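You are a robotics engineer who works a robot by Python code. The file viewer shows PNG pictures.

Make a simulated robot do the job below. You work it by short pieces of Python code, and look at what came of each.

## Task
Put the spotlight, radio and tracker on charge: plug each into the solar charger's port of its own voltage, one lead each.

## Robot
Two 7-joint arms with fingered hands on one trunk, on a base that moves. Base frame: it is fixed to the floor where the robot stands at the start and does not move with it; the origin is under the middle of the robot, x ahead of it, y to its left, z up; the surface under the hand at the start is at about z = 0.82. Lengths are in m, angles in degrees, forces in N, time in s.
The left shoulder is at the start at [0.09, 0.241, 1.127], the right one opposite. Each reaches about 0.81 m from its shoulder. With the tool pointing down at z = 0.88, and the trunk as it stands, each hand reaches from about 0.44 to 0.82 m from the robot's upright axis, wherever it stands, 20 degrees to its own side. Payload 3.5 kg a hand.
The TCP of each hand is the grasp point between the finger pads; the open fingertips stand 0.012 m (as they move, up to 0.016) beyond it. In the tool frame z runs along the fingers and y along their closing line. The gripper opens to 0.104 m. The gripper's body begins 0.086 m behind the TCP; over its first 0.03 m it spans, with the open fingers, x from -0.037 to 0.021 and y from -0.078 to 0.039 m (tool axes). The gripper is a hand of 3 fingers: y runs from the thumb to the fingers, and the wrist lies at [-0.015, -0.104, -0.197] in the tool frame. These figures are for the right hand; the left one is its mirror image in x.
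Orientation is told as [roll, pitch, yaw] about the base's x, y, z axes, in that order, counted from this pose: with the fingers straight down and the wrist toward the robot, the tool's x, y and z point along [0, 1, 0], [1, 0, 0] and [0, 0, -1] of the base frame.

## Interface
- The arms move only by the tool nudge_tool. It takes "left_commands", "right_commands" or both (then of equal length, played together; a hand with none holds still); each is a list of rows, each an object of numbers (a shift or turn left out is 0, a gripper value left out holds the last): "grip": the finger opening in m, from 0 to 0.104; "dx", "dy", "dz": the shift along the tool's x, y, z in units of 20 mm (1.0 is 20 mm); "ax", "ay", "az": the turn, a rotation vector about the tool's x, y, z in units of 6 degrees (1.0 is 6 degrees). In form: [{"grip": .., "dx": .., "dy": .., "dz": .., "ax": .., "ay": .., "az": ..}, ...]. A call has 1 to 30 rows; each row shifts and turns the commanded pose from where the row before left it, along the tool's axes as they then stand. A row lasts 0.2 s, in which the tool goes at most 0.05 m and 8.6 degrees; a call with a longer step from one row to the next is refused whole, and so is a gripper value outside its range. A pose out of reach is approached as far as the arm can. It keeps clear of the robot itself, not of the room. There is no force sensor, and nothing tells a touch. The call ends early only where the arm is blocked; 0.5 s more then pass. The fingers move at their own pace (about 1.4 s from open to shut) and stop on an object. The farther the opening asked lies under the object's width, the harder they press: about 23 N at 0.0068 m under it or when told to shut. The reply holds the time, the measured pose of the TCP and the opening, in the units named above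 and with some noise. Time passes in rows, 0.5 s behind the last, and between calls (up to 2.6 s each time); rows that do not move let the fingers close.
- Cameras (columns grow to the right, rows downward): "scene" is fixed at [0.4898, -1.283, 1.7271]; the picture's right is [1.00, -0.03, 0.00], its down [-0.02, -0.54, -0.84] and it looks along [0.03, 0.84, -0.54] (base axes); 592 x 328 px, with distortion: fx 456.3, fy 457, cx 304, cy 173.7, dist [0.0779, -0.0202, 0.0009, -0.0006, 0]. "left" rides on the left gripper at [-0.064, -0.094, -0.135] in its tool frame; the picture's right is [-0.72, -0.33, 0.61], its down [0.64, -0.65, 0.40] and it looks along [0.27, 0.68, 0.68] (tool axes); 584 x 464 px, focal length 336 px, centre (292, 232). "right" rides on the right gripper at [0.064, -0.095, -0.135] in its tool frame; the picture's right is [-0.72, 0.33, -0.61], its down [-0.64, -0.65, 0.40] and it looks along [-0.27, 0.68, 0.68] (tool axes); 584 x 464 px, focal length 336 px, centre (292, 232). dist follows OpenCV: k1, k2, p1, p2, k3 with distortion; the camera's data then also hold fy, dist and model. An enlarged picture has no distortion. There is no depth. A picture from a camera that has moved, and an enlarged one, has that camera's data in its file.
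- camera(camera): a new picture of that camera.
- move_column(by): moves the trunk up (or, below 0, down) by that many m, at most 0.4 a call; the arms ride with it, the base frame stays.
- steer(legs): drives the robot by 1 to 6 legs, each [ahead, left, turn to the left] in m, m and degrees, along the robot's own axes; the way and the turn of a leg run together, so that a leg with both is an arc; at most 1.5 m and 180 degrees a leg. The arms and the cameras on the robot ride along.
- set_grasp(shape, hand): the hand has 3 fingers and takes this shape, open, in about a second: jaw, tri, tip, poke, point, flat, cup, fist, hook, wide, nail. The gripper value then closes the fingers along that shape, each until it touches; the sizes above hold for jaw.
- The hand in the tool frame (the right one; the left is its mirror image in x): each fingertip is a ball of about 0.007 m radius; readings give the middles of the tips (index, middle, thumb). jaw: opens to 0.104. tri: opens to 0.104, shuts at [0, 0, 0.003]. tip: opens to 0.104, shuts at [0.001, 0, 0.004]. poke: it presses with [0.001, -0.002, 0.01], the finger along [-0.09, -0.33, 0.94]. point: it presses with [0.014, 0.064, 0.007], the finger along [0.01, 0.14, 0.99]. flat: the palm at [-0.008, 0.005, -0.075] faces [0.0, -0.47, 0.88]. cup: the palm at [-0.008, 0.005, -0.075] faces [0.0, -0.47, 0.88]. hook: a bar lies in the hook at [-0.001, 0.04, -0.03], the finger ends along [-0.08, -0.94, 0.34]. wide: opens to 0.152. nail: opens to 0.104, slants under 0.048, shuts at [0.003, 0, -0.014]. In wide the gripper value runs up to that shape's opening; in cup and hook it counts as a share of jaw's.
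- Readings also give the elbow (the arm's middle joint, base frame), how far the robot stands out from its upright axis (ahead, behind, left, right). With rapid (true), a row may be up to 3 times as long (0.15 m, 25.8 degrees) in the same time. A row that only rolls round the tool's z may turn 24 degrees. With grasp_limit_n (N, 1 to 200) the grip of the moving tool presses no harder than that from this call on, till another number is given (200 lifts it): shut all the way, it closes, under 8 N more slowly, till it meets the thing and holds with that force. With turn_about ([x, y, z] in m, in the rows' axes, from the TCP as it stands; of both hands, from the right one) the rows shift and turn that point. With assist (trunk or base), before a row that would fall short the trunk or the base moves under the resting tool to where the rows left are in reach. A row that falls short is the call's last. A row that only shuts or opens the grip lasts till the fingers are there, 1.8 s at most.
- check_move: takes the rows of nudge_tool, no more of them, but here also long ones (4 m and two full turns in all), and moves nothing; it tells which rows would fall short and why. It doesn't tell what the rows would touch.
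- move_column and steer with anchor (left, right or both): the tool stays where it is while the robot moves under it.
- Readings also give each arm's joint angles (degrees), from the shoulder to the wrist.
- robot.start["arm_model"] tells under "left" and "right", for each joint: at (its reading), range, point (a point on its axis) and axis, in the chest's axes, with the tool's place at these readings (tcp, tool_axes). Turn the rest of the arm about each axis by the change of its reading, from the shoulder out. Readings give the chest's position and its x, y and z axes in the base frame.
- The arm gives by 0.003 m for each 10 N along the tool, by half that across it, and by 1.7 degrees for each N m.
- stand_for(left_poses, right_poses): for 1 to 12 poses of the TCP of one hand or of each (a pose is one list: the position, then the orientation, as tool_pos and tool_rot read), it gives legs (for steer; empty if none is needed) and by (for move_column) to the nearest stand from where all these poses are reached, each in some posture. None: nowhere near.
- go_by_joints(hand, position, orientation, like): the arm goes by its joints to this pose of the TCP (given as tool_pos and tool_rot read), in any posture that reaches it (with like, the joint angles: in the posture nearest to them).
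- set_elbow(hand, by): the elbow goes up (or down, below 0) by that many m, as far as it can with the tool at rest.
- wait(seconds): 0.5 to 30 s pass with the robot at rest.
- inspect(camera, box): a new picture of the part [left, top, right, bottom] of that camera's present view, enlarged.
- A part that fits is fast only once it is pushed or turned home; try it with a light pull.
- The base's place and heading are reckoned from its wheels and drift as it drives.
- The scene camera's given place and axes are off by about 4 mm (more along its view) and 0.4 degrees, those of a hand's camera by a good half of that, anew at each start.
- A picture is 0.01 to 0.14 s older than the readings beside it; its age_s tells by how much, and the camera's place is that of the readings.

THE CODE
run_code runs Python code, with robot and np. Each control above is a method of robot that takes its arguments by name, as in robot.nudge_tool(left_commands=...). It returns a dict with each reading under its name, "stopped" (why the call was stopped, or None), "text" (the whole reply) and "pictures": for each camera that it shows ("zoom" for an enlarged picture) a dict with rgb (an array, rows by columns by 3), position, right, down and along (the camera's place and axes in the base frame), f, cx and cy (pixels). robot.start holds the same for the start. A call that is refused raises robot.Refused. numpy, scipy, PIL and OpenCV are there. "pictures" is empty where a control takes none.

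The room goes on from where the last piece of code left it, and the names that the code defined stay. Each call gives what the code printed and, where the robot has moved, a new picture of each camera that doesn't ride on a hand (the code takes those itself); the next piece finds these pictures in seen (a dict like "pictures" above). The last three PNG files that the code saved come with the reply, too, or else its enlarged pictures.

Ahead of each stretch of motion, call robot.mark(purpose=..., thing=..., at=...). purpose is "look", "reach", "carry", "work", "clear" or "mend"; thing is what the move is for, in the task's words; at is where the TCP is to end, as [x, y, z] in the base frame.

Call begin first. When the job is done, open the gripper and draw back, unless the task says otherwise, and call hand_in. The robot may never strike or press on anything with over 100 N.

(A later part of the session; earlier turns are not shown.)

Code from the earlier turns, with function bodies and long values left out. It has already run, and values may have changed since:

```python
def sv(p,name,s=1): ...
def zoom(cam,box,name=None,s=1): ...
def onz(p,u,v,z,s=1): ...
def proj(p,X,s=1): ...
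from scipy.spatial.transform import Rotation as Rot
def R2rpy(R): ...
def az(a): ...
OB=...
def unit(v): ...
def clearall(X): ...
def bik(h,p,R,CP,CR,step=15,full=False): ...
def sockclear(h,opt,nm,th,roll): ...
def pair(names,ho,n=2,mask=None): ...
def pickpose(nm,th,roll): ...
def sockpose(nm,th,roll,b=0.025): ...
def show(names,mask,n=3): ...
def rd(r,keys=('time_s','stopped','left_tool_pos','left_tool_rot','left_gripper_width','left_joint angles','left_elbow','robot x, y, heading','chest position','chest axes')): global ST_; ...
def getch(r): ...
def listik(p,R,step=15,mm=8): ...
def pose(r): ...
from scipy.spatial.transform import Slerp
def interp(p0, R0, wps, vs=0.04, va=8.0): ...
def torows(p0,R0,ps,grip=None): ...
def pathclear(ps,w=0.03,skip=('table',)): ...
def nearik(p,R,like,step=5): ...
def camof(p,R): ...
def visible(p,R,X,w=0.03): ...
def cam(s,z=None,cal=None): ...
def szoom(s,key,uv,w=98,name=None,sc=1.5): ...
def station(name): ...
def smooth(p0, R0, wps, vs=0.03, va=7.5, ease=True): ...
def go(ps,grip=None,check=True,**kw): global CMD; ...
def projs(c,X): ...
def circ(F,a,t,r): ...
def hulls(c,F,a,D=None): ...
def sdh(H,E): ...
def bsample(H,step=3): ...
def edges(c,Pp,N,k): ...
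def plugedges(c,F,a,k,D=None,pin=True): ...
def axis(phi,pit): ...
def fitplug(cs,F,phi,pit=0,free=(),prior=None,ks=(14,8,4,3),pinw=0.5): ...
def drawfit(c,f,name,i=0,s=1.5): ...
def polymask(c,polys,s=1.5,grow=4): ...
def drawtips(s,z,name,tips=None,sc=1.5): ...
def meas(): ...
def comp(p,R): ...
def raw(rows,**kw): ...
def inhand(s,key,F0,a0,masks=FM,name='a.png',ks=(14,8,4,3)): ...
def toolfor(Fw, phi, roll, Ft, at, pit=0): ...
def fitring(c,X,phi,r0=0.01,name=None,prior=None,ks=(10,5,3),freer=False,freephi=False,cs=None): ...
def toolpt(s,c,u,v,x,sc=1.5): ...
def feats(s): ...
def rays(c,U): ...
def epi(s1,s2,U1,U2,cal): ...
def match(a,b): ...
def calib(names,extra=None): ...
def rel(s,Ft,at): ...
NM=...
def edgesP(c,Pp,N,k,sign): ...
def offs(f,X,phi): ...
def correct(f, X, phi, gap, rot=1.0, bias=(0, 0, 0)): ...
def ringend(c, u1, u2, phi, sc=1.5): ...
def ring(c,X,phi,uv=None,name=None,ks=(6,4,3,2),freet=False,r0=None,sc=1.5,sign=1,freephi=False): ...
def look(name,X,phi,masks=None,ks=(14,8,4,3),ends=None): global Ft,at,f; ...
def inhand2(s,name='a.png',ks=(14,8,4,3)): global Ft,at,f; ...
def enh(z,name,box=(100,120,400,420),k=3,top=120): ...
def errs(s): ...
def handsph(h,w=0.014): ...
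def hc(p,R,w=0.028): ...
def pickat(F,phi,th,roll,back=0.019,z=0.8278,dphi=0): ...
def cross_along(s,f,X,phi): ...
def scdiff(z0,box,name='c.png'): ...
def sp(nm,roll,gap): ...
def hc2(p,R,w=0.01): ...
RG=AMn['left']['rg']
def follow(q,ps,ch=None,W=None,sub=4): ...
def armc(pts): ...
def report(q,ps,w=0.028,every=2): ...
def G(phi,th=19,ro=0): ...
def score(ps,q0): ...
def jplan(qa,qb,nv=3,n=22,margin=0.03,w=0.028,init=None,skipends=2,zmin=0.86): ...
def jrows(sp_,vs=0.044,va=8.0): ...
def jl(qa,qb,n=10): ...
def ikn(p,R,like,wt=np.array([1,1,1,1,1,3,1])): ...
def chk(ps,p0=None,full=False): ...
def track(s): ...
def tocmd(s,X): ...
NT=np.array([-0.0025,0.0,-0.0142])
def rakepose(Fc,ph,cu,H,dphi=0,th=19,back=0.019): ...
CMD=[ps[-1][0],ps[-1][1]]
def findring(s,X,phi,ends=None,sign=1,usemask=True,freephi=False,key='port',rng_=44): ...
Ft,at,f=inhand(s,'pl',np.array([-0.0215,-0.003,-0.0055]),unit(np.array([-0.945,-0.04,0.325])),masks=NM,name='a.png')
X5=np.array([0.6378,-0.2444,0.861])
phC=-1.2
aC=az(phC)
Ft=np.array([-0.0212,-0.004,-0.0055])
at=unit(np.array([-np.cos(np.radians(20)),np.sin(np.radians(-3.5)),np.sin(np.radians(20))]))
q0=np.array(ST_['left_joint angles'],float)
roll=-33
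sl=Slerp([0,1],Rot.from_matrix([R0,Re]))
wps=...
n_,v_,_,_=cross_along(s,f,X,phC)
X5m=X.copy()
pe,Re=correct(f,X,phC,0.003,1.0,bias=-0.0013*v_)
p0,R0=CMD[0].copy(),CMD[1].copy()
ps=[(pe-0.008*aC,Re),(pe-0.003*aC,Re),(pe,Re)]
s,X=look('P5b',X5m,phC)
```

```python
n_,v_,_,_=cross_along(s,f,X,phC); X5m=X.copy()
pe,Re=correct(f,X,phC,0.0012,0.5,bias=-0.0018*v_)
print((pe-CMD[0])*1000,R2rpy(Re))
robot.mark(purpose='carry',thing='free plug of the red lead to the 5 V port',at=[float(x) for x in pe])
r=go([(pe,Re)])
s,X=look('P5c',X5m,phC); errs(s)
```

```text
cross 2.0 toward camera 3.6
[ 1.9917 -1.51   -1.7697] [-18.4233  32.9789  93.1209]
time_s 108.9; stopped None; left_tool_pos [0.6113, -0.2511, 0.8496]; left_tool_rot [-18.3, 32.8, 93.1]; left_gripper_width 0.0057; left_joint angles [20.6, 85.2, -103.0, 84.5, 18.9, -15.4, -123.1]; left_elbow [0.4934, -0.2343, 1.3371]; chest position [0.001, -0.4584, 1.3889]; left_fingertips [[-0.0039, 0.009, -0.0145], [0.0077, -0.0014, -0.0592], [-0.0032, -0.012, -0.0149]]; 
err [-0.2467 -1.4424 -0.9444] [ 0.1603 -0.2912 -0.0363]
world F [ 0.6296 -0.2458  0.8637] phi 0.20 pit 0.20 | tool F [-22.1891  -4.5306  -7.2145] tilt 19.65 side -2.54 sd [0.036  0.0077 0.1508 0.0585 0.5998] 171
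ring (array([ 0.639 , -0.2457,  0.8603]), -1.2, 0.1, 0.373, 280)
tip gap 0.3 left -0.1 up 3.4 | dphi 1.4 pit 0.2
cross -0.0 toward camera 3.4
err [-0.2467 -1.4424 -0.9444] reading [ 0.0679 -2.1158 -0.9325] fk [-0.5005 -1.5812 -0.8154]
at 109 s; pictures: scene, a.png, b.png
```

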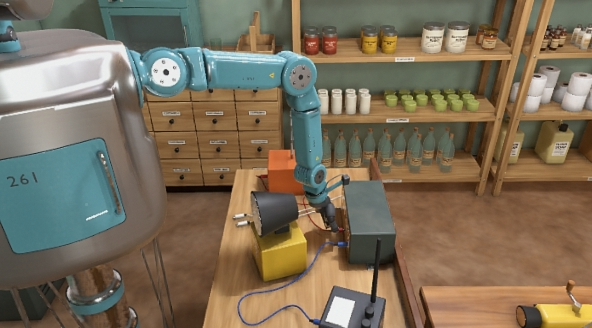

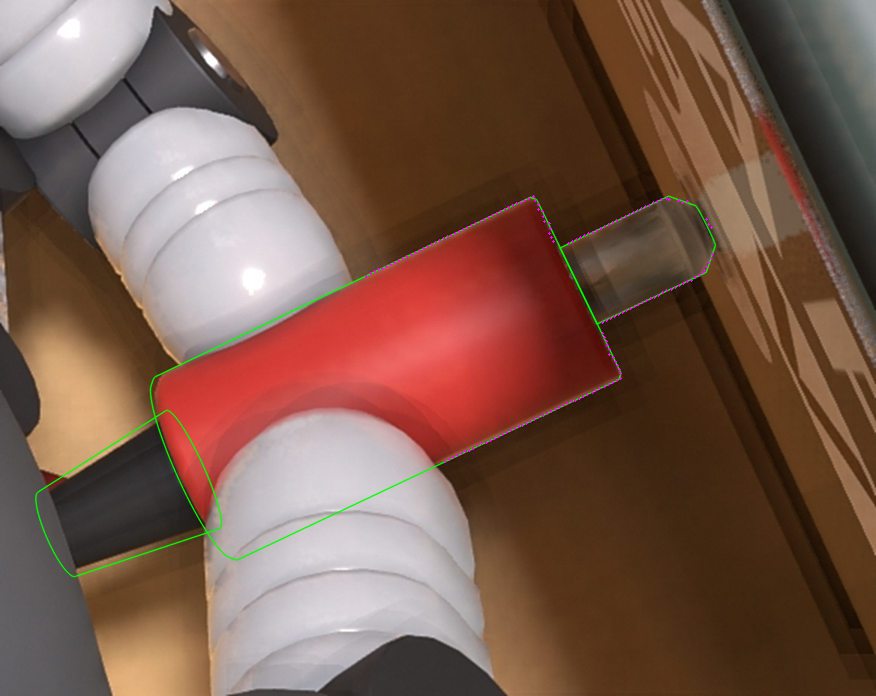

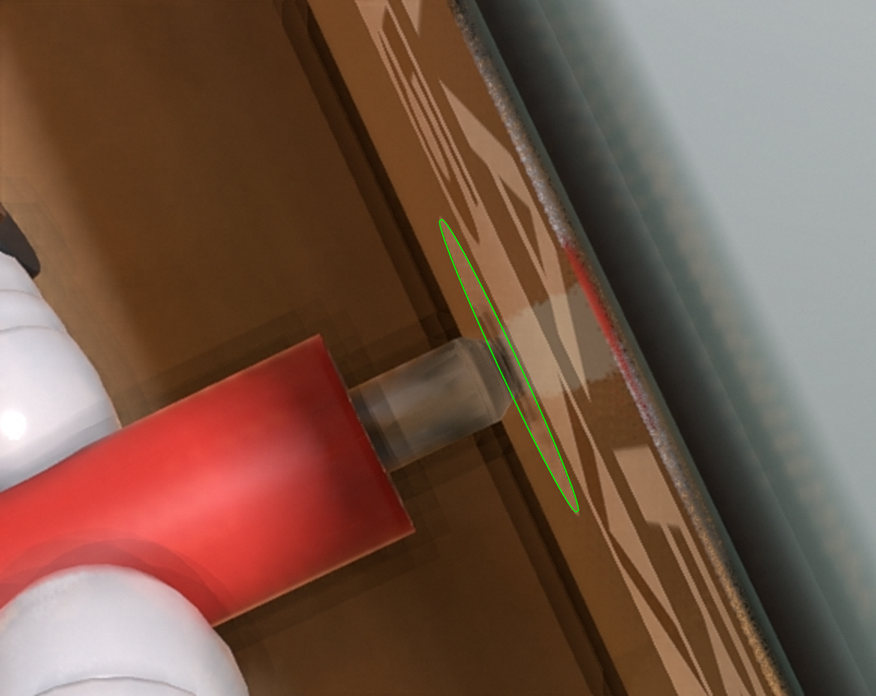

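```python
p0,R0=CMD[0].copy(),CMD[1].copy()
pe=p0+0.009*aC
robot.mark(purpose='work',thing='red lead plug into the 5 V port',at=[float(x) for x in pe])
r=go([(p0+0.002*aC,R0),(p0+0.005*aC,R0),(pe,R0)],grasp_limit_n=20)
s,X=look('P5d',X5m,phC); errs(s)
```

```text
time_s 109.8; stopped None; left_tool_pos [0.6169, -0.2493, 0.8483]; left_tool_rot [-18.1, 32.9, 93.2]; left_gripper_width 0.0057; left_joint angles [21.6, 84.7, -103.8, 82.7, 22.3, -14.1, -126.5]; left_elbow [0.4916, -0.2337, 1.3355]; chest position [0.0006, -0.4593, 1.3889]; left_fingertips [[-0.0032, 0.0093, -0.0146], [0.0077, -0.0014, -0.0592], [-0.0023, -0.012, -0.0156]]; 
err [-3.6765 -1.0287 -1.996 ] [ 0.333  -0.2048  0.0138]
world F [ 0.634  -0.2458  0.8632] phi -0.90 pit 2.56 | tool F [-21.1737  -5.0658  -8.0517] tilt 18.12 side -4.77 sd [0.0318 0.008  0.1475 0.0656 0.4613] 155
ring (array([ 0.6416, -0.2507,  0.8568]), -1.2, 0.1, 0.677, 166)
tip gap -1.4 left 4.8 up 6.8 | dphi 0.3 pit 2.6
cross -4.7 toward camera 6.9
err [-3.6765 -1.0287 -1.996 ] reading [-3.3301 -0.1273 -2.2325] fk [-3.8662 -1.6311 -1.9704]
at 110 s; pictures: scene, a.png, b.png
```

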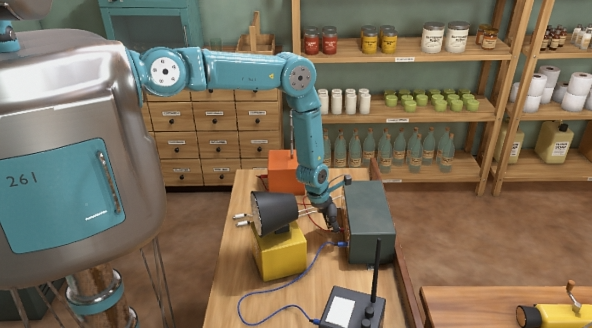

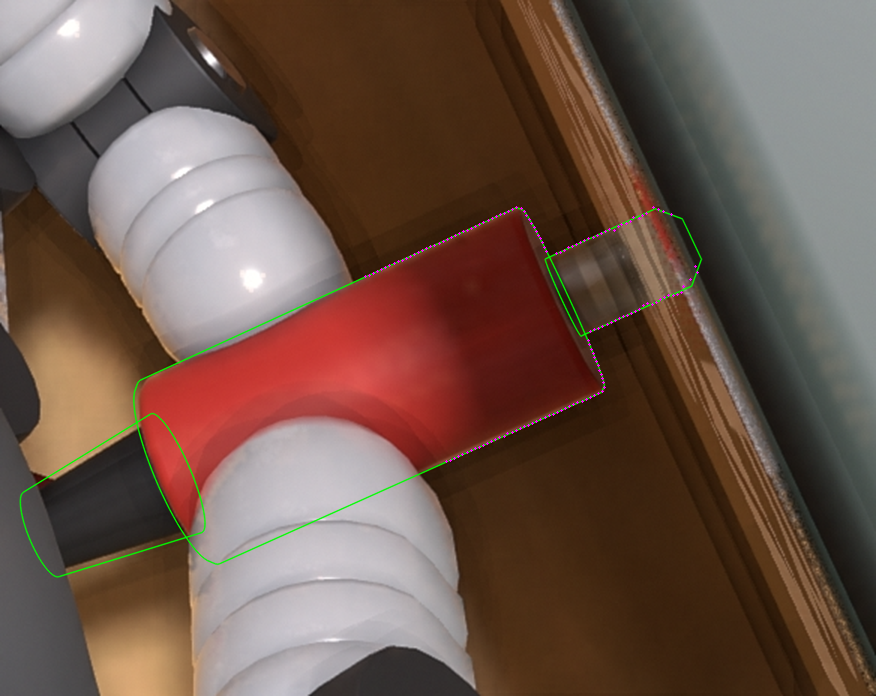

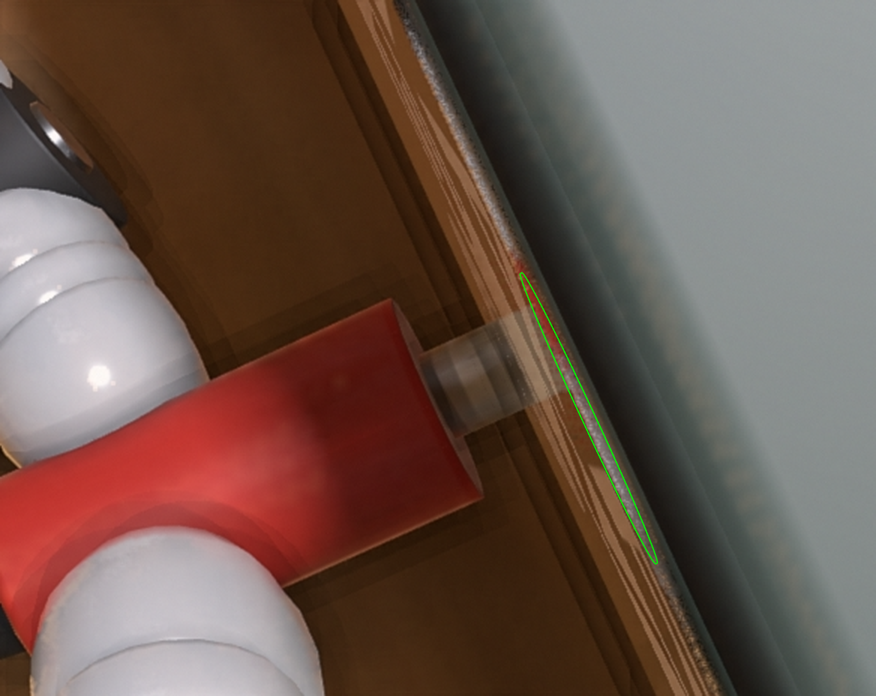

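```python
p0,R0=CMD[0].copy(),CMD[1].copy()
sh=np.array([0,0,0.0013])
pe=p0+0.008*aC+sh
robot.mark(purpose='work',thing='red lead plug into the 5 V port',at=[float(x) for x in pe])
r=go([(p0+0.002*aC+sh,R0),(p0+0.005*aC+sh,R0),(pe,R0)],grasp_limit_n=20)
s=station('P5e'); errs(s); szoom(s,'pl',(312,282),120,'a.png'); Ft,at,f=inhand(s,'pl',Ft,at,masks=NM,name=None)
z=zoom('scene',[315,215,365,255],'b.png',1.5)
```

```text
time_s 110.7; stopped None; left_tool_pos [0.6219, -0.251, 0.851]; left_tool_rot [-18.0, 32.9, 93.3]; left_gripper_width 0.0057; left_joint angles [23.0, 84.9, -104.7, 81.8, 26.2, -13.2, -130.4]; left_elbow [0.4892, -0.2357, 1.3348]; chest position [0.0006, -0.4593, 1.3889]; left_fingertips [[-0.0032, 0.0093, -0.0146], [0.0077, -0.0014, -0.0592], [-0.0023, -0.012, -0.0156]]; 
err [-6.0924 -0.4224 -1.9437] reading [-6.3284 -1.6598 -0.8325] fk [-5.6661 -1.7146 -0.935 ]
world F [ 0.6377 -0.2454  0.8631] phi -1.62 pit -3.51 | tool F [-18.9751  -4.2007  -7.493 ] tilt 23.47 side -2.17 sd [0.0608 0.0141 0.1663 0.1363 0.7703] 80
at 111 s; pictures: scene, a.png, b.png
```

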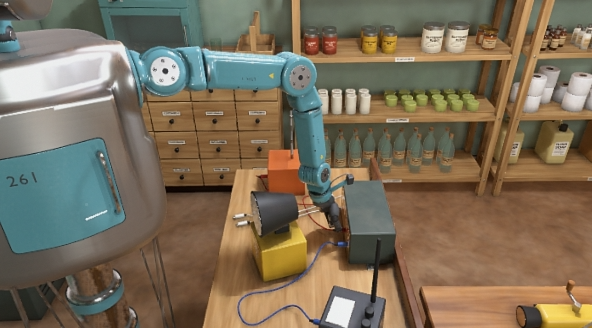

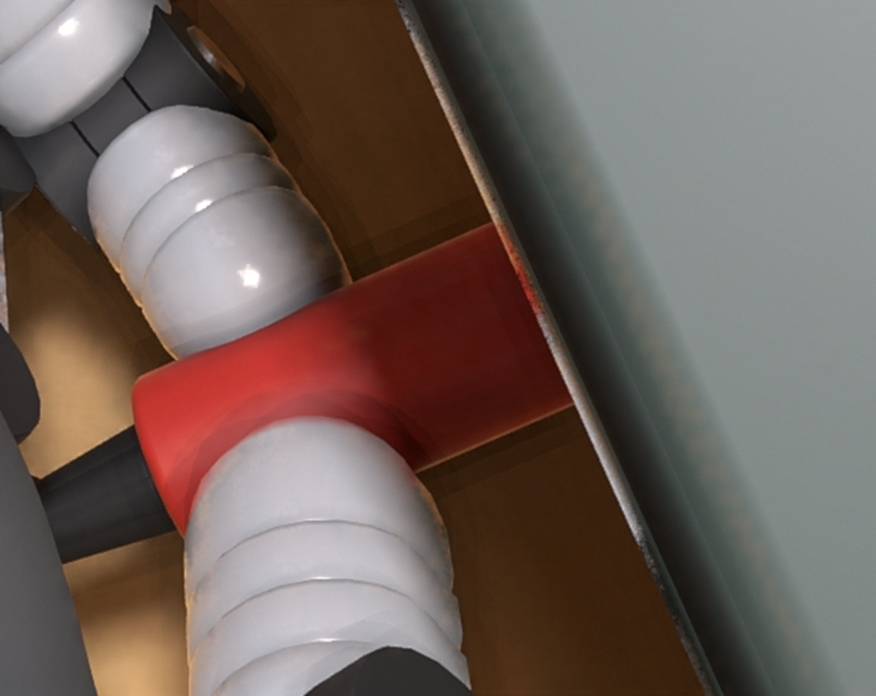

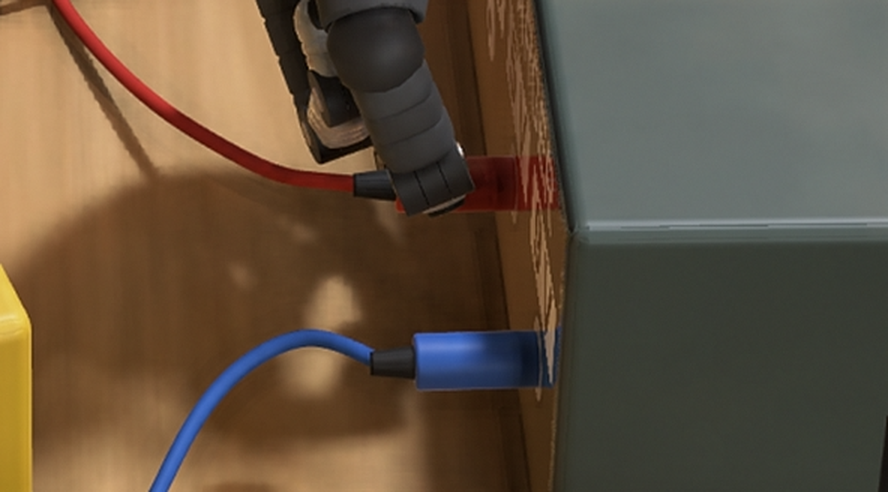

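```python
p0,R0=CMD[0].copy(),CMD[1].copy()
pe=p0-0.0105*aC
robot.mark(purpose='work',thing='red lead plug in the 5 V port: light pull check',at=[float(x) for x in pe])
r=go([(p0-0.006*aC,R0),(p0-0.006*aC,R0),(p0-0.006*aC,R0),(p0-0.008*aC,R0),(pe,R0)],grip=0.0,grasp_limit_n=3)
s=station('P5f'); errs(s); szoom(s,'pl',(312,282),120,'a.png'); Ft2,at2,f2=inhand(s,'pl',Ft,at,masks=NM,name=None)
z=zoom('scene',[326,225,356,250],'b.png',1.5)
z=zoom('scene',[225,170,355,260],'c.png',2)
```

```text
time_s 112.1; stopped None; left_tool_pos [0.6208, -0.2478, 0.8512]; left_tool_rot [-18.3, 32.8, 93.0]; left_gripper_width 0.0055; left_joint angles [21.5, 85.3, -103.6, 83.0, 21.7, -14.2, -126.0]; left_elbow [0.4925, -0.2326, 1.3357]; chest position [0.0016, -0.4578, 1.3893]; left_fingertips [[-0.0039, 0.0092, -0.0136], [0.0073, -0.0034, -0.0548], [-0.0031, -0.0141, -0.0141]]; 
err [1.7508 0.1737 0.9117] reading [ 3.0693  1.3203 -0.6325] fk [2.0782 1.4952 0.2151]
world F [ 0.6366 -0.2458  0.8655] phi -1.24 pit 0.42 | tool F [-20.1885  -4.9894  -5.9191] tilt 20.33 side -3.76 sd [0.1267 0.0115 0.2164 0.0963 1.5539] 89
at 112 s; pictures: scene, a.png, b.png, c.png
```

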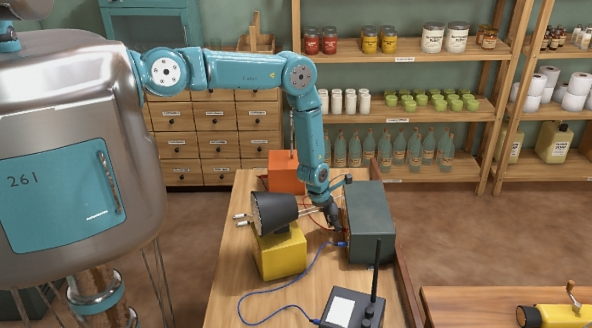

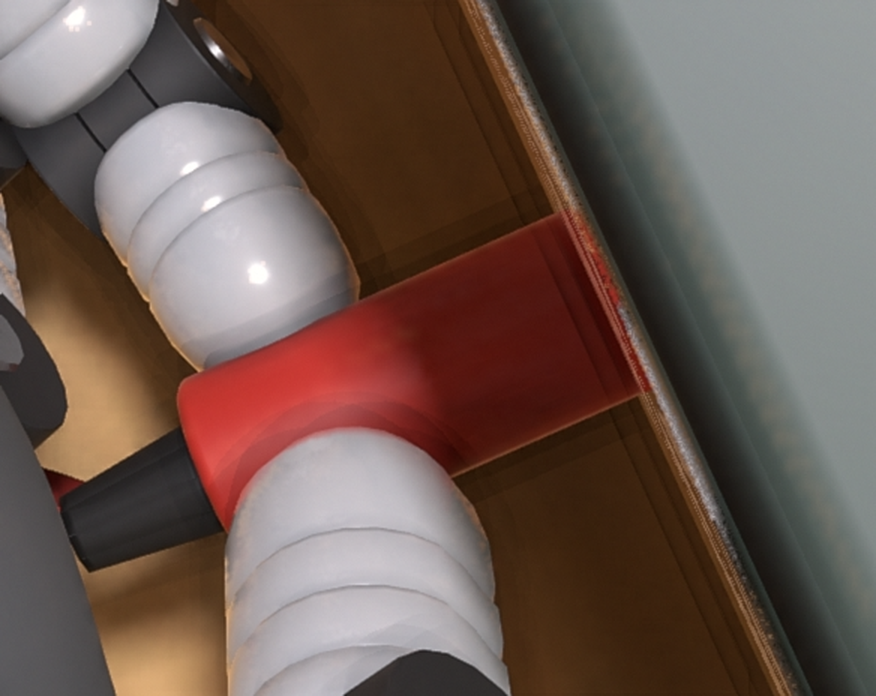

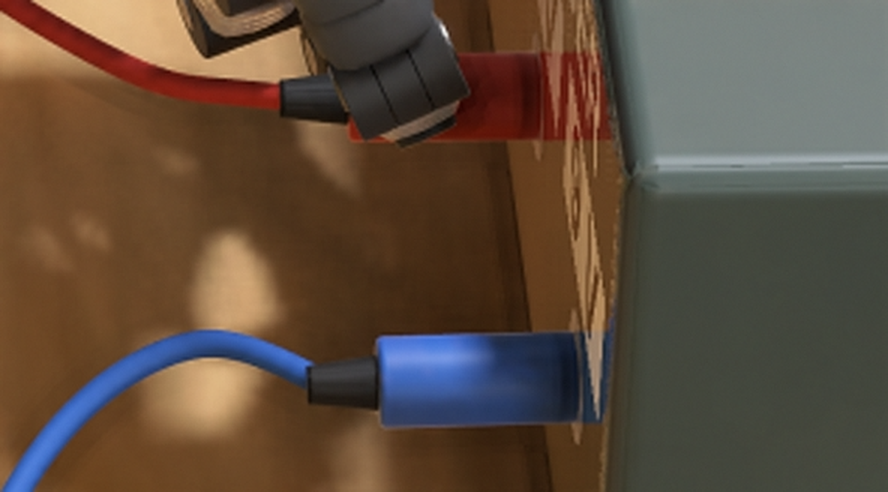

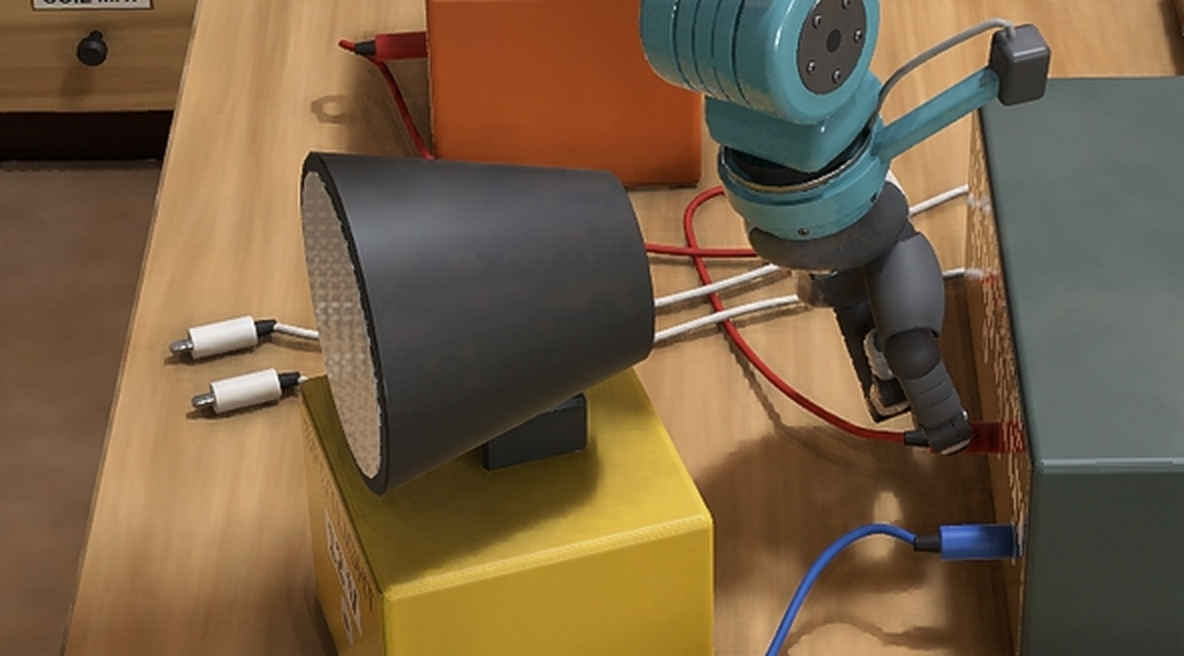

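```python
print(np.round(handsph('left',0.026)[:14]*1000,1)); print(NT)
for nm,(a,b) in {'W1':((190,345),(254,331)),'W2':((213,399),(277,383))}.items():
    A=onz(z,a[0]/2,a[1]/2,0.8265); B=onz(z,b[0]/2,b[1]/2,0.8265); print(nm,A,B,np.degrees(np.arctan2(*(A-B)[1::-1]))%360)
print([k for k in OB], OB['plug9'])
q0=np.array(ST_['left_joint angles'],float)
Fw1=np.array([0.304,-0.119,0.8265])
for dphi in (5,12,20):
    ph_,Rh=pickat(Fw1,196,19,0,back=0.0195,z=0.828,dphi=dphi)
    p0,R0=CMD
    w1=(p0-0.012*aC+[0,0.012,0.030],R0)
    Rm=G(-85,19,-12)
    sl=Slerp([0,0.5,1],Rot.from_matrix([R0,Rm,Rh]))
    wps=[w1,(np.array([0.565,-0.20,0.905]),sl(0.2).as_matrix()),(np.array([0.48,-0.155,0.915]),sl(0.5).as_matrix()),(np.array([0.38,-0.125,0.905]),sl(0.85).as_matrix()),(ph_+[0,0,0.045],Rh)]
    ps=smooth(p0,R0,wps,0.035,8)
    print(dphi,len(ps),chk(ps),pathclear(ps[2:],0.026),hc(ph_,Rh,0.026))
    if dphi==12: qe=report(q0,ps+[(ph_+[0,0,0.02],Rh),(ph_,Rh)],0.026,2)
```

```text
[[ -3.  -20.  -14.5   7. ]
 [ -3.  -31.5 -17.8   8.2]
 [ -3.  -43.  -21.    9.5]
 [ -3.  -43.  -21.    9. ]
 [ -1.5 -39.5 -39.5  10. ]
 [ -0.  -36.  -58.   11. ]
 [ -0.  -32.  -70.   13. ]
 [ -0.  -28.  -90.   14. ]
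 [ -3.   20.  -14.    7. ]
 [ -4.   29.  -17.    7.5]
 [ -5.   38.  -20.    8. ]
 [ -7.   52.  -40.    9. ]
 [ -8.   46.5 -51.3   9.5]
 [ -9.   41.  -62.5  10. ]]
[-0.0025  0.     -0.0142]
W1 [ 0.3067 -0.1222  0.8265] [ 0.3338 -0.1131  0.8265] 198.53606671010533
W2 [ 0.32   -0.1599  0.8265] [ 0.3465 -0.1499  0.8265] 200.7756728362559
['table', 'rail', 'charger', 'spot', 'lamp', 'radio', 'radio ant', 'knobs', 'tracker', 'tr ant', 'plug9'] <function <lambda> at 0x7f4003bccf40>
5 24 OK (0.0362, 'charger', 10, 'row', 0, 22) (0.022, 'tracker', 32)
12 23 OK (0.0362, 'charger', 10, 'row', 0, 21) (0.029, 'tracker', 32)
0 [ 0.609 -0.241  0.875] [  20   90 -103   89   16  -16 -121] err 0 (0.023, 'charger', 2) arm 0.073 lamp
2 [ 0.594 -0.226  0.892] [  20   94 -107   94   -5  -19 -110] err 0 (0.036, 'charger', 10) arm 0.09 lamp
4 [ 0.58  -0.212  0.9  ] [  20   95 -112   97  -25  -24 -103] err 0 (0.038, 'charger', 11) arm 0.107 lamp
6 [ 0.562 -0.198  0.906] [  18   95 -116   97  -40  -31 -102] err 0 (0.041, 'charger', 11) arm 0.125 lamp
8 [ 0.54  -0.184  0.91 ] [  15   93 -120   97  -51  -41 -107] err 0 (0.048, 'spot', 2) arm 0.117 tr ant
10 [ 0.513 -0.17   0.913] [  11   91 -124   96  -59  -51 -115] err 0 (0.062, 'spot', 2) arm 0.101 tr ant
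12 [ 0.484 -0.157  0.915] [   8   88 -127   95  -64  -60 -125] err 0 (0.06, 'tr ant', 32) arm 0.091 tr ant
14 [ 0.453 -0.145  0.914] [   3   82 -131   90  -70  -72 -132] err 0 (0.051, 'tr ant', 32) arm 0.077 tr ant
16 [ 0.421 -0.135  0.911] [  -2   76 -133   83  -75  -82 -140] err 0 (0.052, 'tr ant', 32) arm 0.072 tr ant
18 [ 0.388 -0.127  0.906] [  -6   71 -135   78  -79  -89 -150] err 0 (0.063, 'tr ant', 32) arm 0.074 tr ant
20 [ 0.354 -0.12   0.89 ] [  -9   64 -136   71  -81  -92 -159] err 0 (0.065, 'tracker', 32) arm 0.081 tr ant
22 [ 0.321 -0.115  0.859] [ -12   56 -136   62  -82  -92 -166] err 0 (0.05, 'tracker', 32) arm 0.094 tr ant
24 [ 0.321 -0.115  0.814] [ -17   47 -133   45  -77  -89 -158] err 0 (0.029, 'tracker', 32) arm 0.071 tracker
20 22 OK (0.0363, 'charger', 10, 'row', 0, 20) (0.039, 'tracker', 32)
at 112 s; pictures: scene
```

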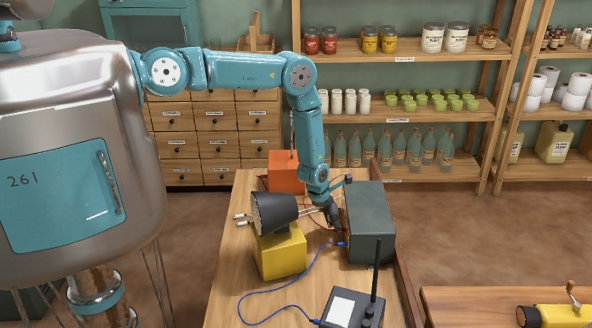

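```python
print(RG.T)
Fw1=np.array([0.305,-0.119,0.8265])
ph_,Rh=pickat(Fw1+0.004*az(106),197,19,0,back=0.0195,z=0.828,dphi=13)
p0,R0=CMD[0].copy(),CMD[1].copy()
w1=(p0-0.012*aC+[0,0.014,0.030],R0)
Rm=G(-85,19,-12)
sl=Slerp([0,0.5,1],Rot.from_matrix([R0,Rm,Rh]))
wps=[w1,(np.array([0.565,-0.20,0.905]),sl(0.2).as_matrix()),(np.array([0.48,-0.155,0.915]),sl(0.5).as_matrix()),(np.array([0.38,-0.125,0.90]),sl(0.85).as_matrix()),(ph_+[0,0,0.040],Rh)]
pa=p0-0.002*aC+[0,0.005,0.009]
ps=[(pa,R0)]+smooth(pa,R0,wps,0.035,8)
print(len(ps),chk(ps),pathclear(ps[2:],0.026))
if pathclear(ps[2:],0.026)[0]>0.015 and chk(ps)=='OK':
    robot.mark(purpose='clear',thing='red lead plug in the 5 V port',at=[float(x) for x in w1[0]])
    raw([dict(grip=0.026)],grasp_limit_n=10)
    robot.mark(purpose='reach',thing='first plug of the white lead',at=[float(x) for x in ps[-1][0]])
    r=go(ps)
    s=station('W1h'); errs(s); sv(s['full'],'b.png',1.5)
    z=szoom(s,'pl',proj(cam(s),Fw1-0.012*az(197)+0.015*az(287)),170,'a.png')
    zoom('scene',[326,225,356,250],'c.png',1.5)
```

```text
[[ -66.  -23. -147.    2. -164. -115. -172.]
 [ 170.  147.  147.  144.  164.  115.  172.]]
24 OK (0.0348, 'charger', 10, 'row', 0, 22)
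time_s 113.5; stopped None; left_tool_pos [0.6187, -0.2487, 0.8505]; left_tool_rot [-18.2, 32.8, 93.1]; left_gripper_width 0.0274; left_joint angles [21.4, 85.3, -103.6, 83.2, 21.6, -14.2, -125.9]; left_elbow [0.4925, -0.2326, 1.3357]; chest position [0.0011, -0.4578, 1.3893]; left_fingertips [[-0.0021, 0.021, -0.0132], [0.0087, -0.004, -0.0475], [-0.0019, -0.0203, -0.0148]]; 
time_s 118.8; stopped None; left_tool_pos [0.3214, -0.1119, 0.8574]; left_tool_rot [-19.2, -0.2, -60.1]; left_gripper_width 0.0274; left_joint angles [-20.3, 58.2, -121.2, 60.2, -88.3, -88.2, -164.4]; left_elbow [0.3963, -0.1801, 1.2282]; chest position [0.0018, -0.4596, 1.3886]; left_fingertips [[-0.0021, 0.021, -0.0132], [0.0089, -0.0027, -0.0484], [-0.0019, -0.0203, -0.0148]]; 
err [-0.4161 -1.7651  4.6371] reading [ 0.8112 -1.3167  3.6403] fk [-0.1422 -1.9591  2.5822]
at 119 s; pictures: scene, b.png, a.png, c.png
```

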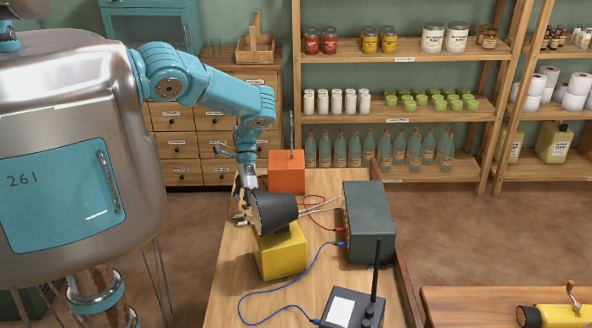

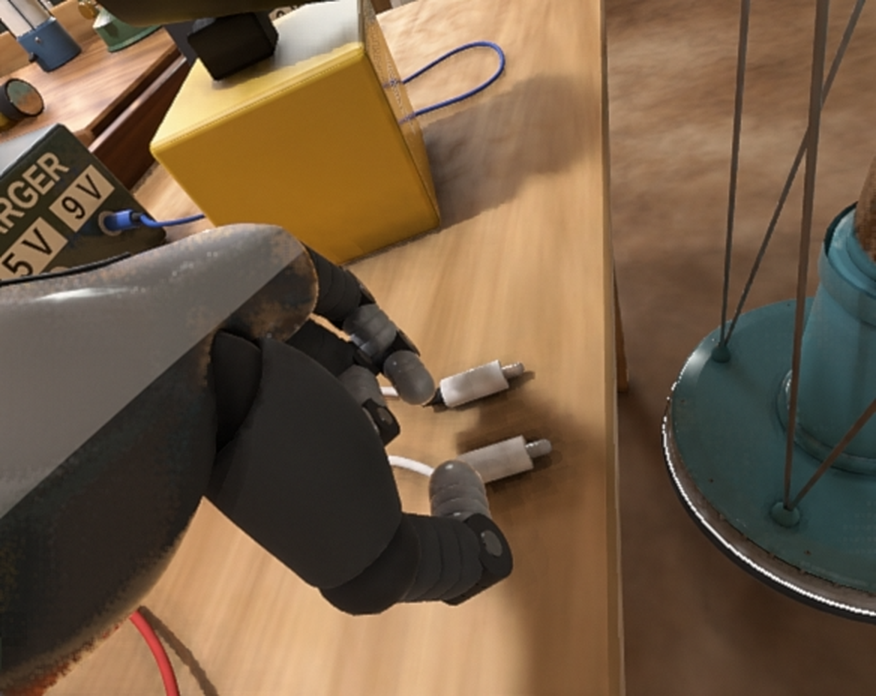

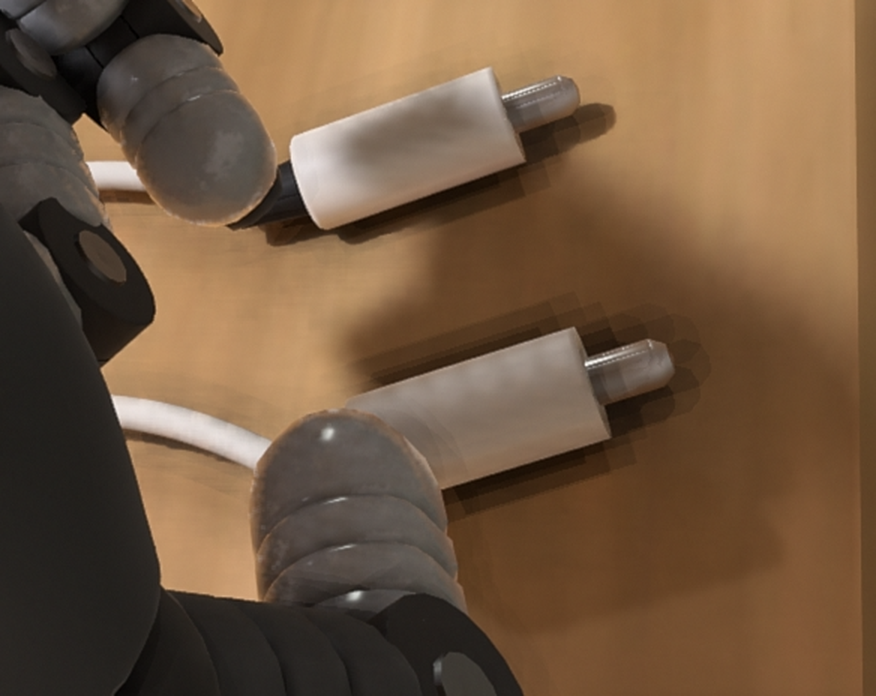

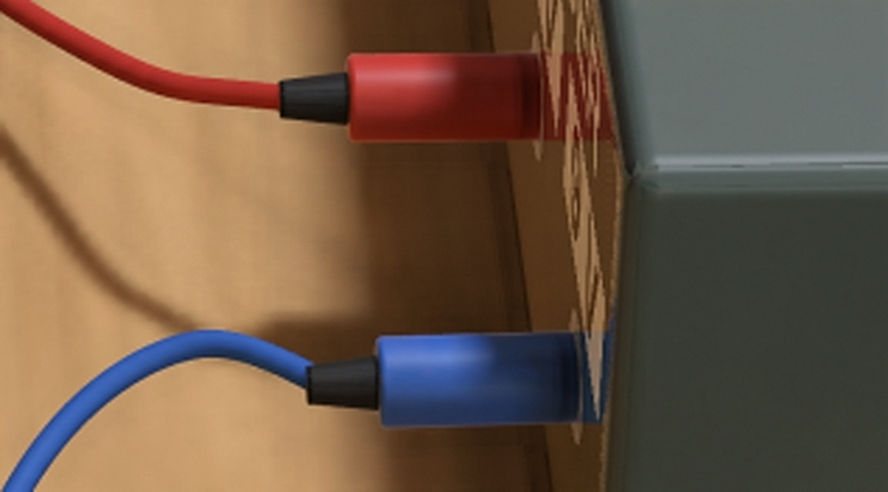

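```python
c=polymask(cam(s,s['z']['pl']),[[(245,400),(380,400),(450,480),(470,690),(245,690)],[(90,30),(230,30),(282,150),(275,200),(220,235),(90,200)]])
out={}
for nm,uv in {'W1':(592,383),'W2':(508,115)}.items():
    F0_=onz(c,uv[0]/1.5,uv[1]/1.5,0.8275)
    fr=fitplug([c],F0_,198,0,prior=lambda F,ph,pit:[(F[2]-0.8265)*1000*1,pit*2],ks=(8,5,4,3))
    print(nm,fr['F'],fr['phi']%360,fr['pit'],fr['sd'],fr['med']); drawfit(c,fr,'a.png' if nm=='W1' else 'b.png'); out[nm]=fr
d=out['W2']['F']-out['W1']['F']; print(d@az(out['W1']['phi']),d@az(out['W1']['phi']+90))
```

```text
W1 [ 0.302  -0.125   0.8272] 198.0693070910011 0.021797821166227856 [0.0648 0.1312 0.2673 0.1543 0.2406] 0.01695565524914855
W2 [ 0.3146 -0.1623  0.828 ] 198.70311179557623 -0.07533629383453118 [0.096  0.2036 0.2882 0.2177 0.2636] 0.07974476895207516
-0.0004455018412186068 0.039347795184790965
at 119 s; pictures: a.png, b.png
```

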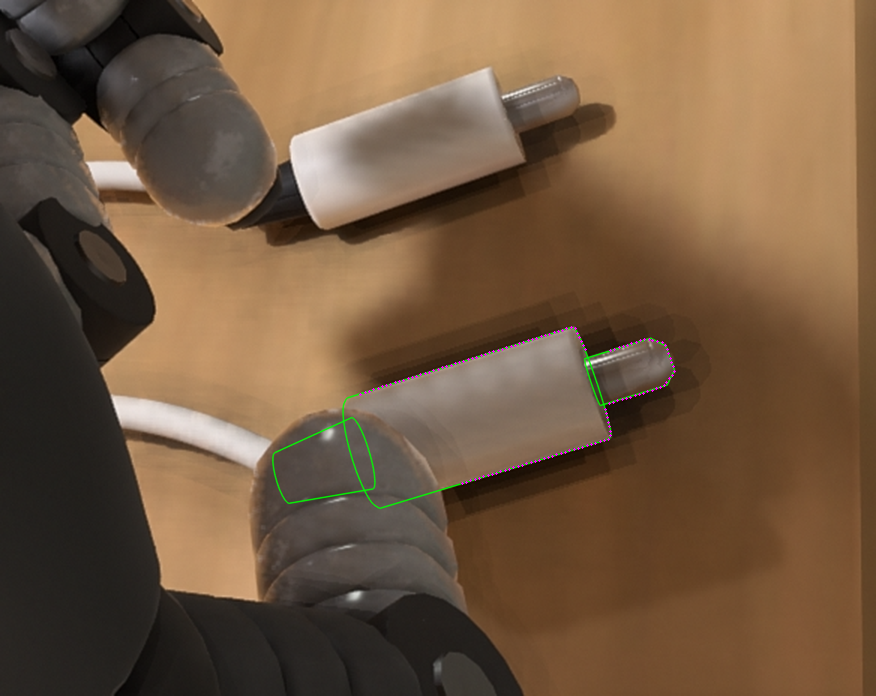

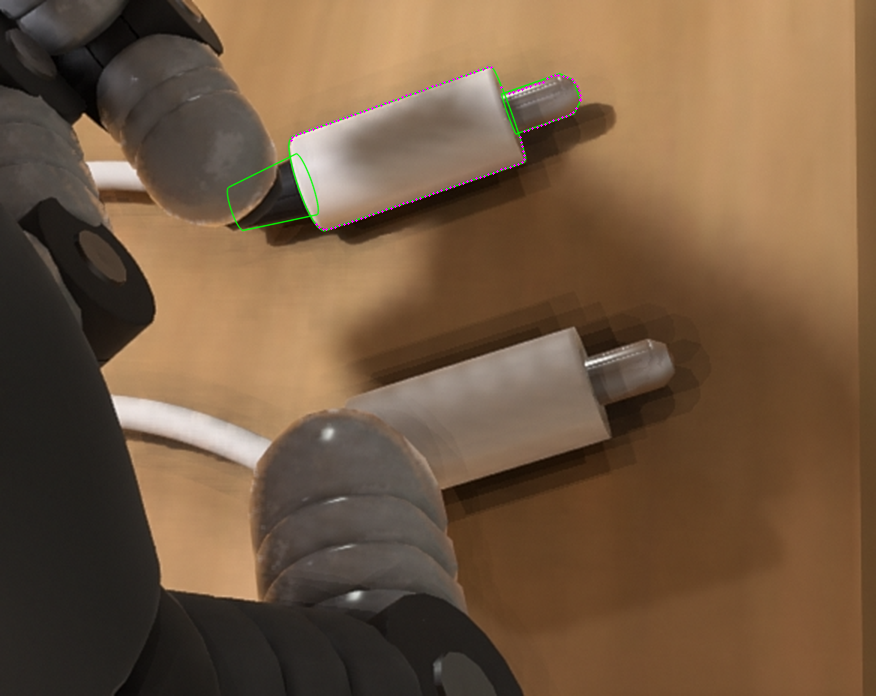

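```python
FW1=tocmd(s,out['W1']['F']); FW2=tocmd(s,out['W2']['F']); phW=198.1; print(FW1,FW2)
FW1[2]=FW2[2]=0.8265
def plugclear(p,R,w,F,ph):
    sp_=handsph('left',w)[:16]; P=sp_[:,:3]@R.T+p; a=az(ph); t=(P-F)@a; rad=np.linalg.norm(P-F-t[:,None]*a,axis=1)
    d=np.hypot(np.maximum(rad-0.0065,0),np.maximum(np.maximum(t,-0.028-t),0))-sp_[:,3]; i=d.argmin(); return round(d[i]*1000,1),int(i)
for cu,H in [(0,30),(1,22),(2,17),(4.5,13.5),(8,10.5),(9.5,8.2)]:
    p,R=rakepose(FW1,phW,cu/1000,H/1000,dphi=11,back=0.019)
    print(cu,H,plugclear(p,R,0.018,FW1,phW),plugclear(p,R,0.018,FW2,198.7),hc(p,R,0.018))
ps=[rakepose(FW1,phW,cu/1000,H/1000,dphi=11,back=0.019) for cu,H in [(0.5,34),(1,23),(2,17.5)]]
print(chk(ps+[rakepose(FW1,phW,0.0095,0.0082,dphi=11)]))
robot.mark(purpose='reach',thing='first plug of the white lead',at=[float(x) for x in rakepose(FW1,phW,0.0095,0.0082,dphi=11)[0]])
r=go(ps,grip=0.018)
s=station('W1m'); errs(s); z=szoom(s,'pl',(305,262),170,'a.png')
print([ (s['p']+s['R']@t).round(4) for t in s['tips']])
```

```text
[ 0.3025 -0.1249  0.8262] [ 0.3151 -0.1622  0.827 ]
0 30 (np.float64(14.8), 8) (np.float64(15.8), 10) (0.041, 'tracker', 32)
1 22 (np.float64(7.9), 8) (np.float64(8.3), 10) (0.038, 'tracker', 32)
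2 17 (np.float64(3.8), 8) (np.float64(3.9), 10) (0.036, 'tracker', 32)
4.5 13.5 (np.float64(-0.2), 8) (np.float64(2.2), 10) (0.035, 'tracker', 32)
8 10.5 (np.float64(-4.7), 8) (np.float64(2.6), 10) (0.034, 'tracker', 32)
9.5 8.2 (np.float64(-7.0), 8) (np.float64(2.6), 10) (0.034, 'tracker', 32)
OK
time_s 119.9; stopped None; left_tool_pos [0.3183, -0.1184, 0.825]; left_tool_rot [-19.1, 0.2, -60.9]; left_gripper_width 0.019; left_joint angles [-20.3, 52.8, -120.1, 51.7, -87.3, -85.1, -161.2]; left_elbow [0.378, -0.1782, 1.2084]; chest position [0.0018, -0.4598, 1.3886]; left_fingertips [[-0.0027, 0.0161, -0.0143], [0.0093, -0.0041, -0.0477], [-0.0024, -0.017, -0.0164]]; 
err [ 0.1484 -0.2415  1.5703] reading [ 0.343  -0.2004  1.7403] fk [-0.2261 -0.3791  0.3922]
[array([ 0.3278, -0.1315,  0.8392]), array([ 0.3374, -0.1031,  0.8669]), array([ 0.3125, -0.1021,  0.8411])]
at 120 s; pictures: scene, a.png
```

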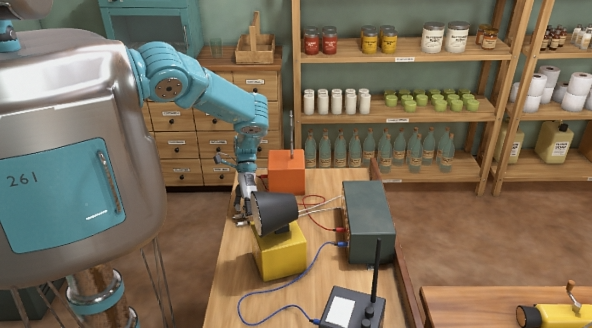

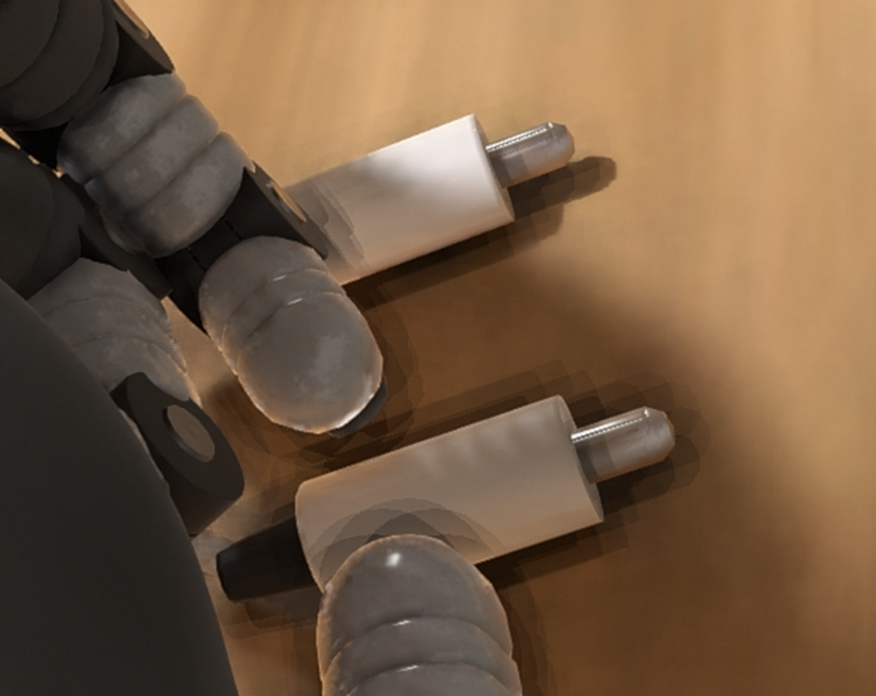

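```python
ps=[rakepose(FW1,phW,cu/1000,H/1000,dphi=11,back=0.018) for cu,H in [(4.5,13.2),(8,10),(9.5,7.8)]]
r=go(ps)
s=station('W1k'); errs(s); z=szoom(s,'w',(305,262),170,'b.png'); z=szoom(s,'pl',(312,282),120,'c.png')
print([ (s['p']+s['R']@t).round(4) for t in s['tips']])
Fw=FW1+0.005*az(108); Ft,at,f=inhand(s,'pl',s['R'].T@(Fw-s['p']),s['R'].T@az(203),masks=NM,name='a.png',ks=(25,14,8,4,3))
```

```text
time_s 120.8; stopped None; left_tool_pos [0.3139, -0.1107, 0.8133]; left_tool_rot [-19.1, 0.2, -60.9]; left_gripper_width 0.0166; left_joint angles [-22.4, 48.9, -119.4, 44.2, -86.4, -85.2, -157.7]; left_elbow [0.3595, -0.1763, 1.1981]; chest position [0.0016, -0.4596, 1.3886]; left_fingertips [[-0.0026, 0.0165, -0.0131], [0.0093, -0.0041, -0.0477], [-0.0018, -0.0153, -0.0148]]; 
err [-0.7378 -0.3277  0.7586] reading [-0.7764  0.6814 -0.2597] fk [ 1.2208 -1.2712 -1.1296]
[array([ 0.3236, -0.1252,  0.8276]), array([ 0.3332, -0.0963,  0.8564]), array([ 0.3092, -0.0968,  0.8289])]
world F [ 0.2992 -0.1171  0.8264] phi -158.18 pit -12.25 | tool F [-18.6069  -2.512   -6.3902] tilt 31.39 side -7.18 sd [0.0509 0.0842 0.1467 0.2087 0.3227] 177
at 121 s; pictures: scene, b.png, c.png, a.png
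```

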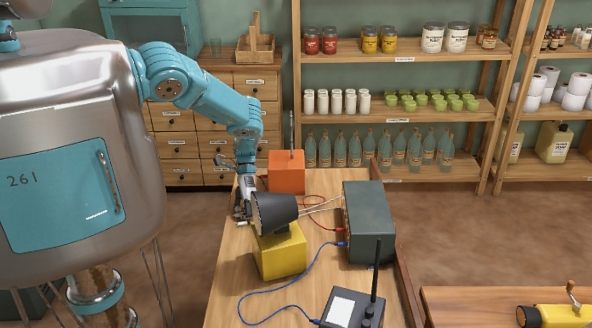

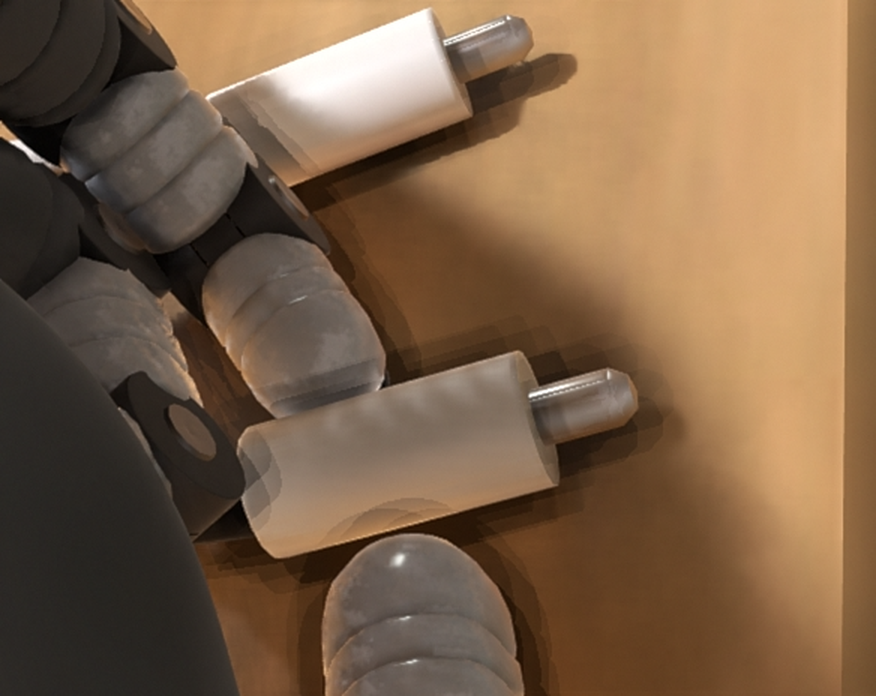

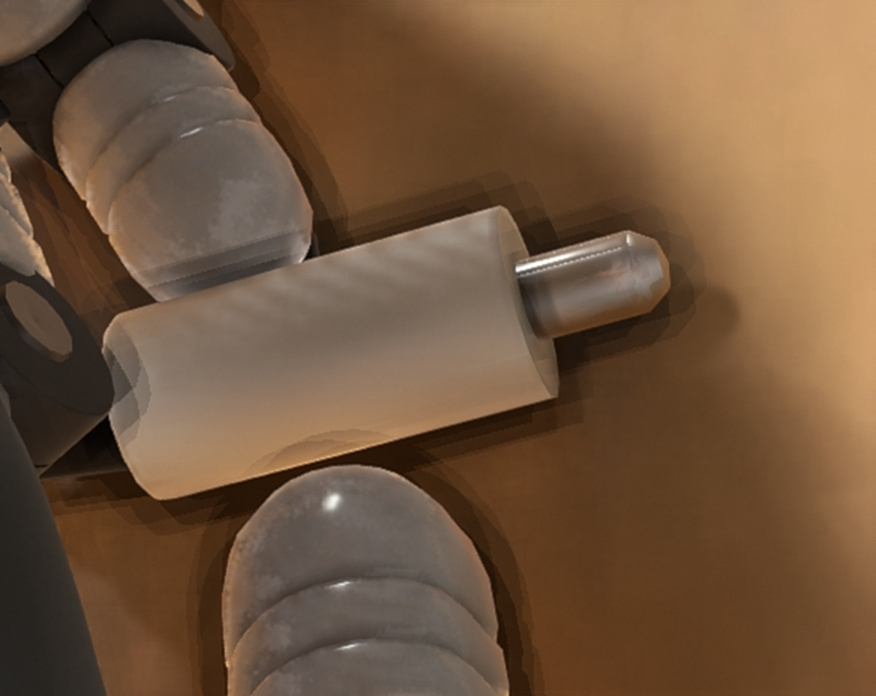

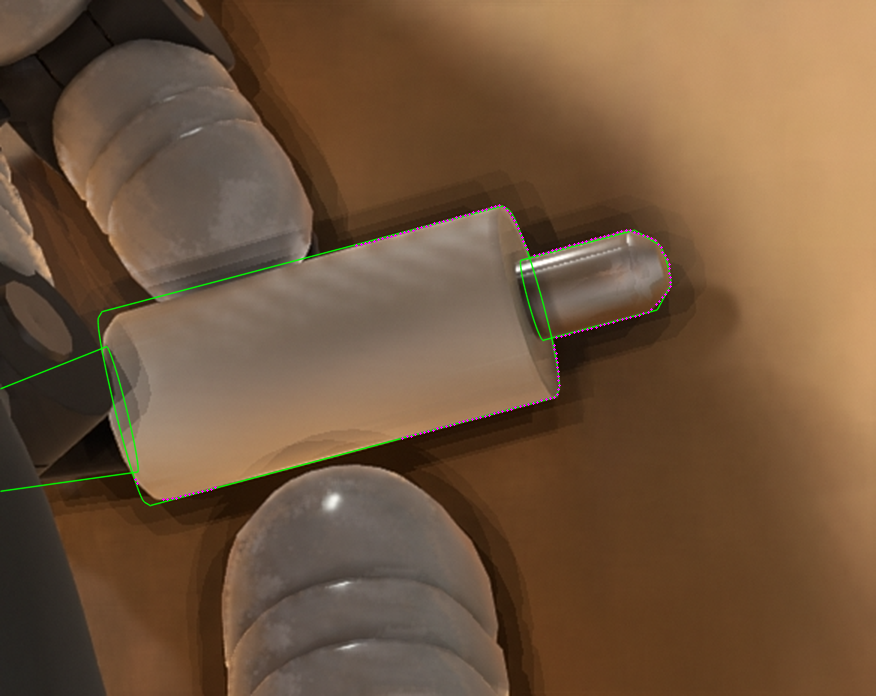

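```python
c=polymask(cam(s,s['z']['pl']),[[(50,40),(230,40),(315,220),(305,262),(160,302),(110,300),(112,410),(60,470),(0,470),(0,100)],[(220,690),(225,560),(290,480),(350,465),(450,510),(510,690)]])
fr=fitplug([c],np.array([0.2995,-0.117,0.827]),194,0,prior=lambda F,ph,pit:[(F[2]-0.8265)*1000*1,pit*3],ks=(8,5,4,3))
print(fr['F'],fr['phi']%360,fr['pit'],fr['med']); drawfit(c,fr,'a.png')
for t in s['tips']:
    P=s['p']+s['R']@t; d=P-fr['F']; print('back %.1f lat %.1f up %.1f'%(-d@fr['a']*1000,d@az(fr['phi']+90)*1000,d[2]*1000))
```

```text
[ 0.2989 -0.1164  0.8275] 194.35852686188943 -0.1310417306922159 0.24147600730691465
back 21.7 lat 14.6 up 0.0
back 38.3 lat -11.1 up 28.9
back 14.8 lat -16.5 up 1.4
at 121 s; pictures: a.png
```

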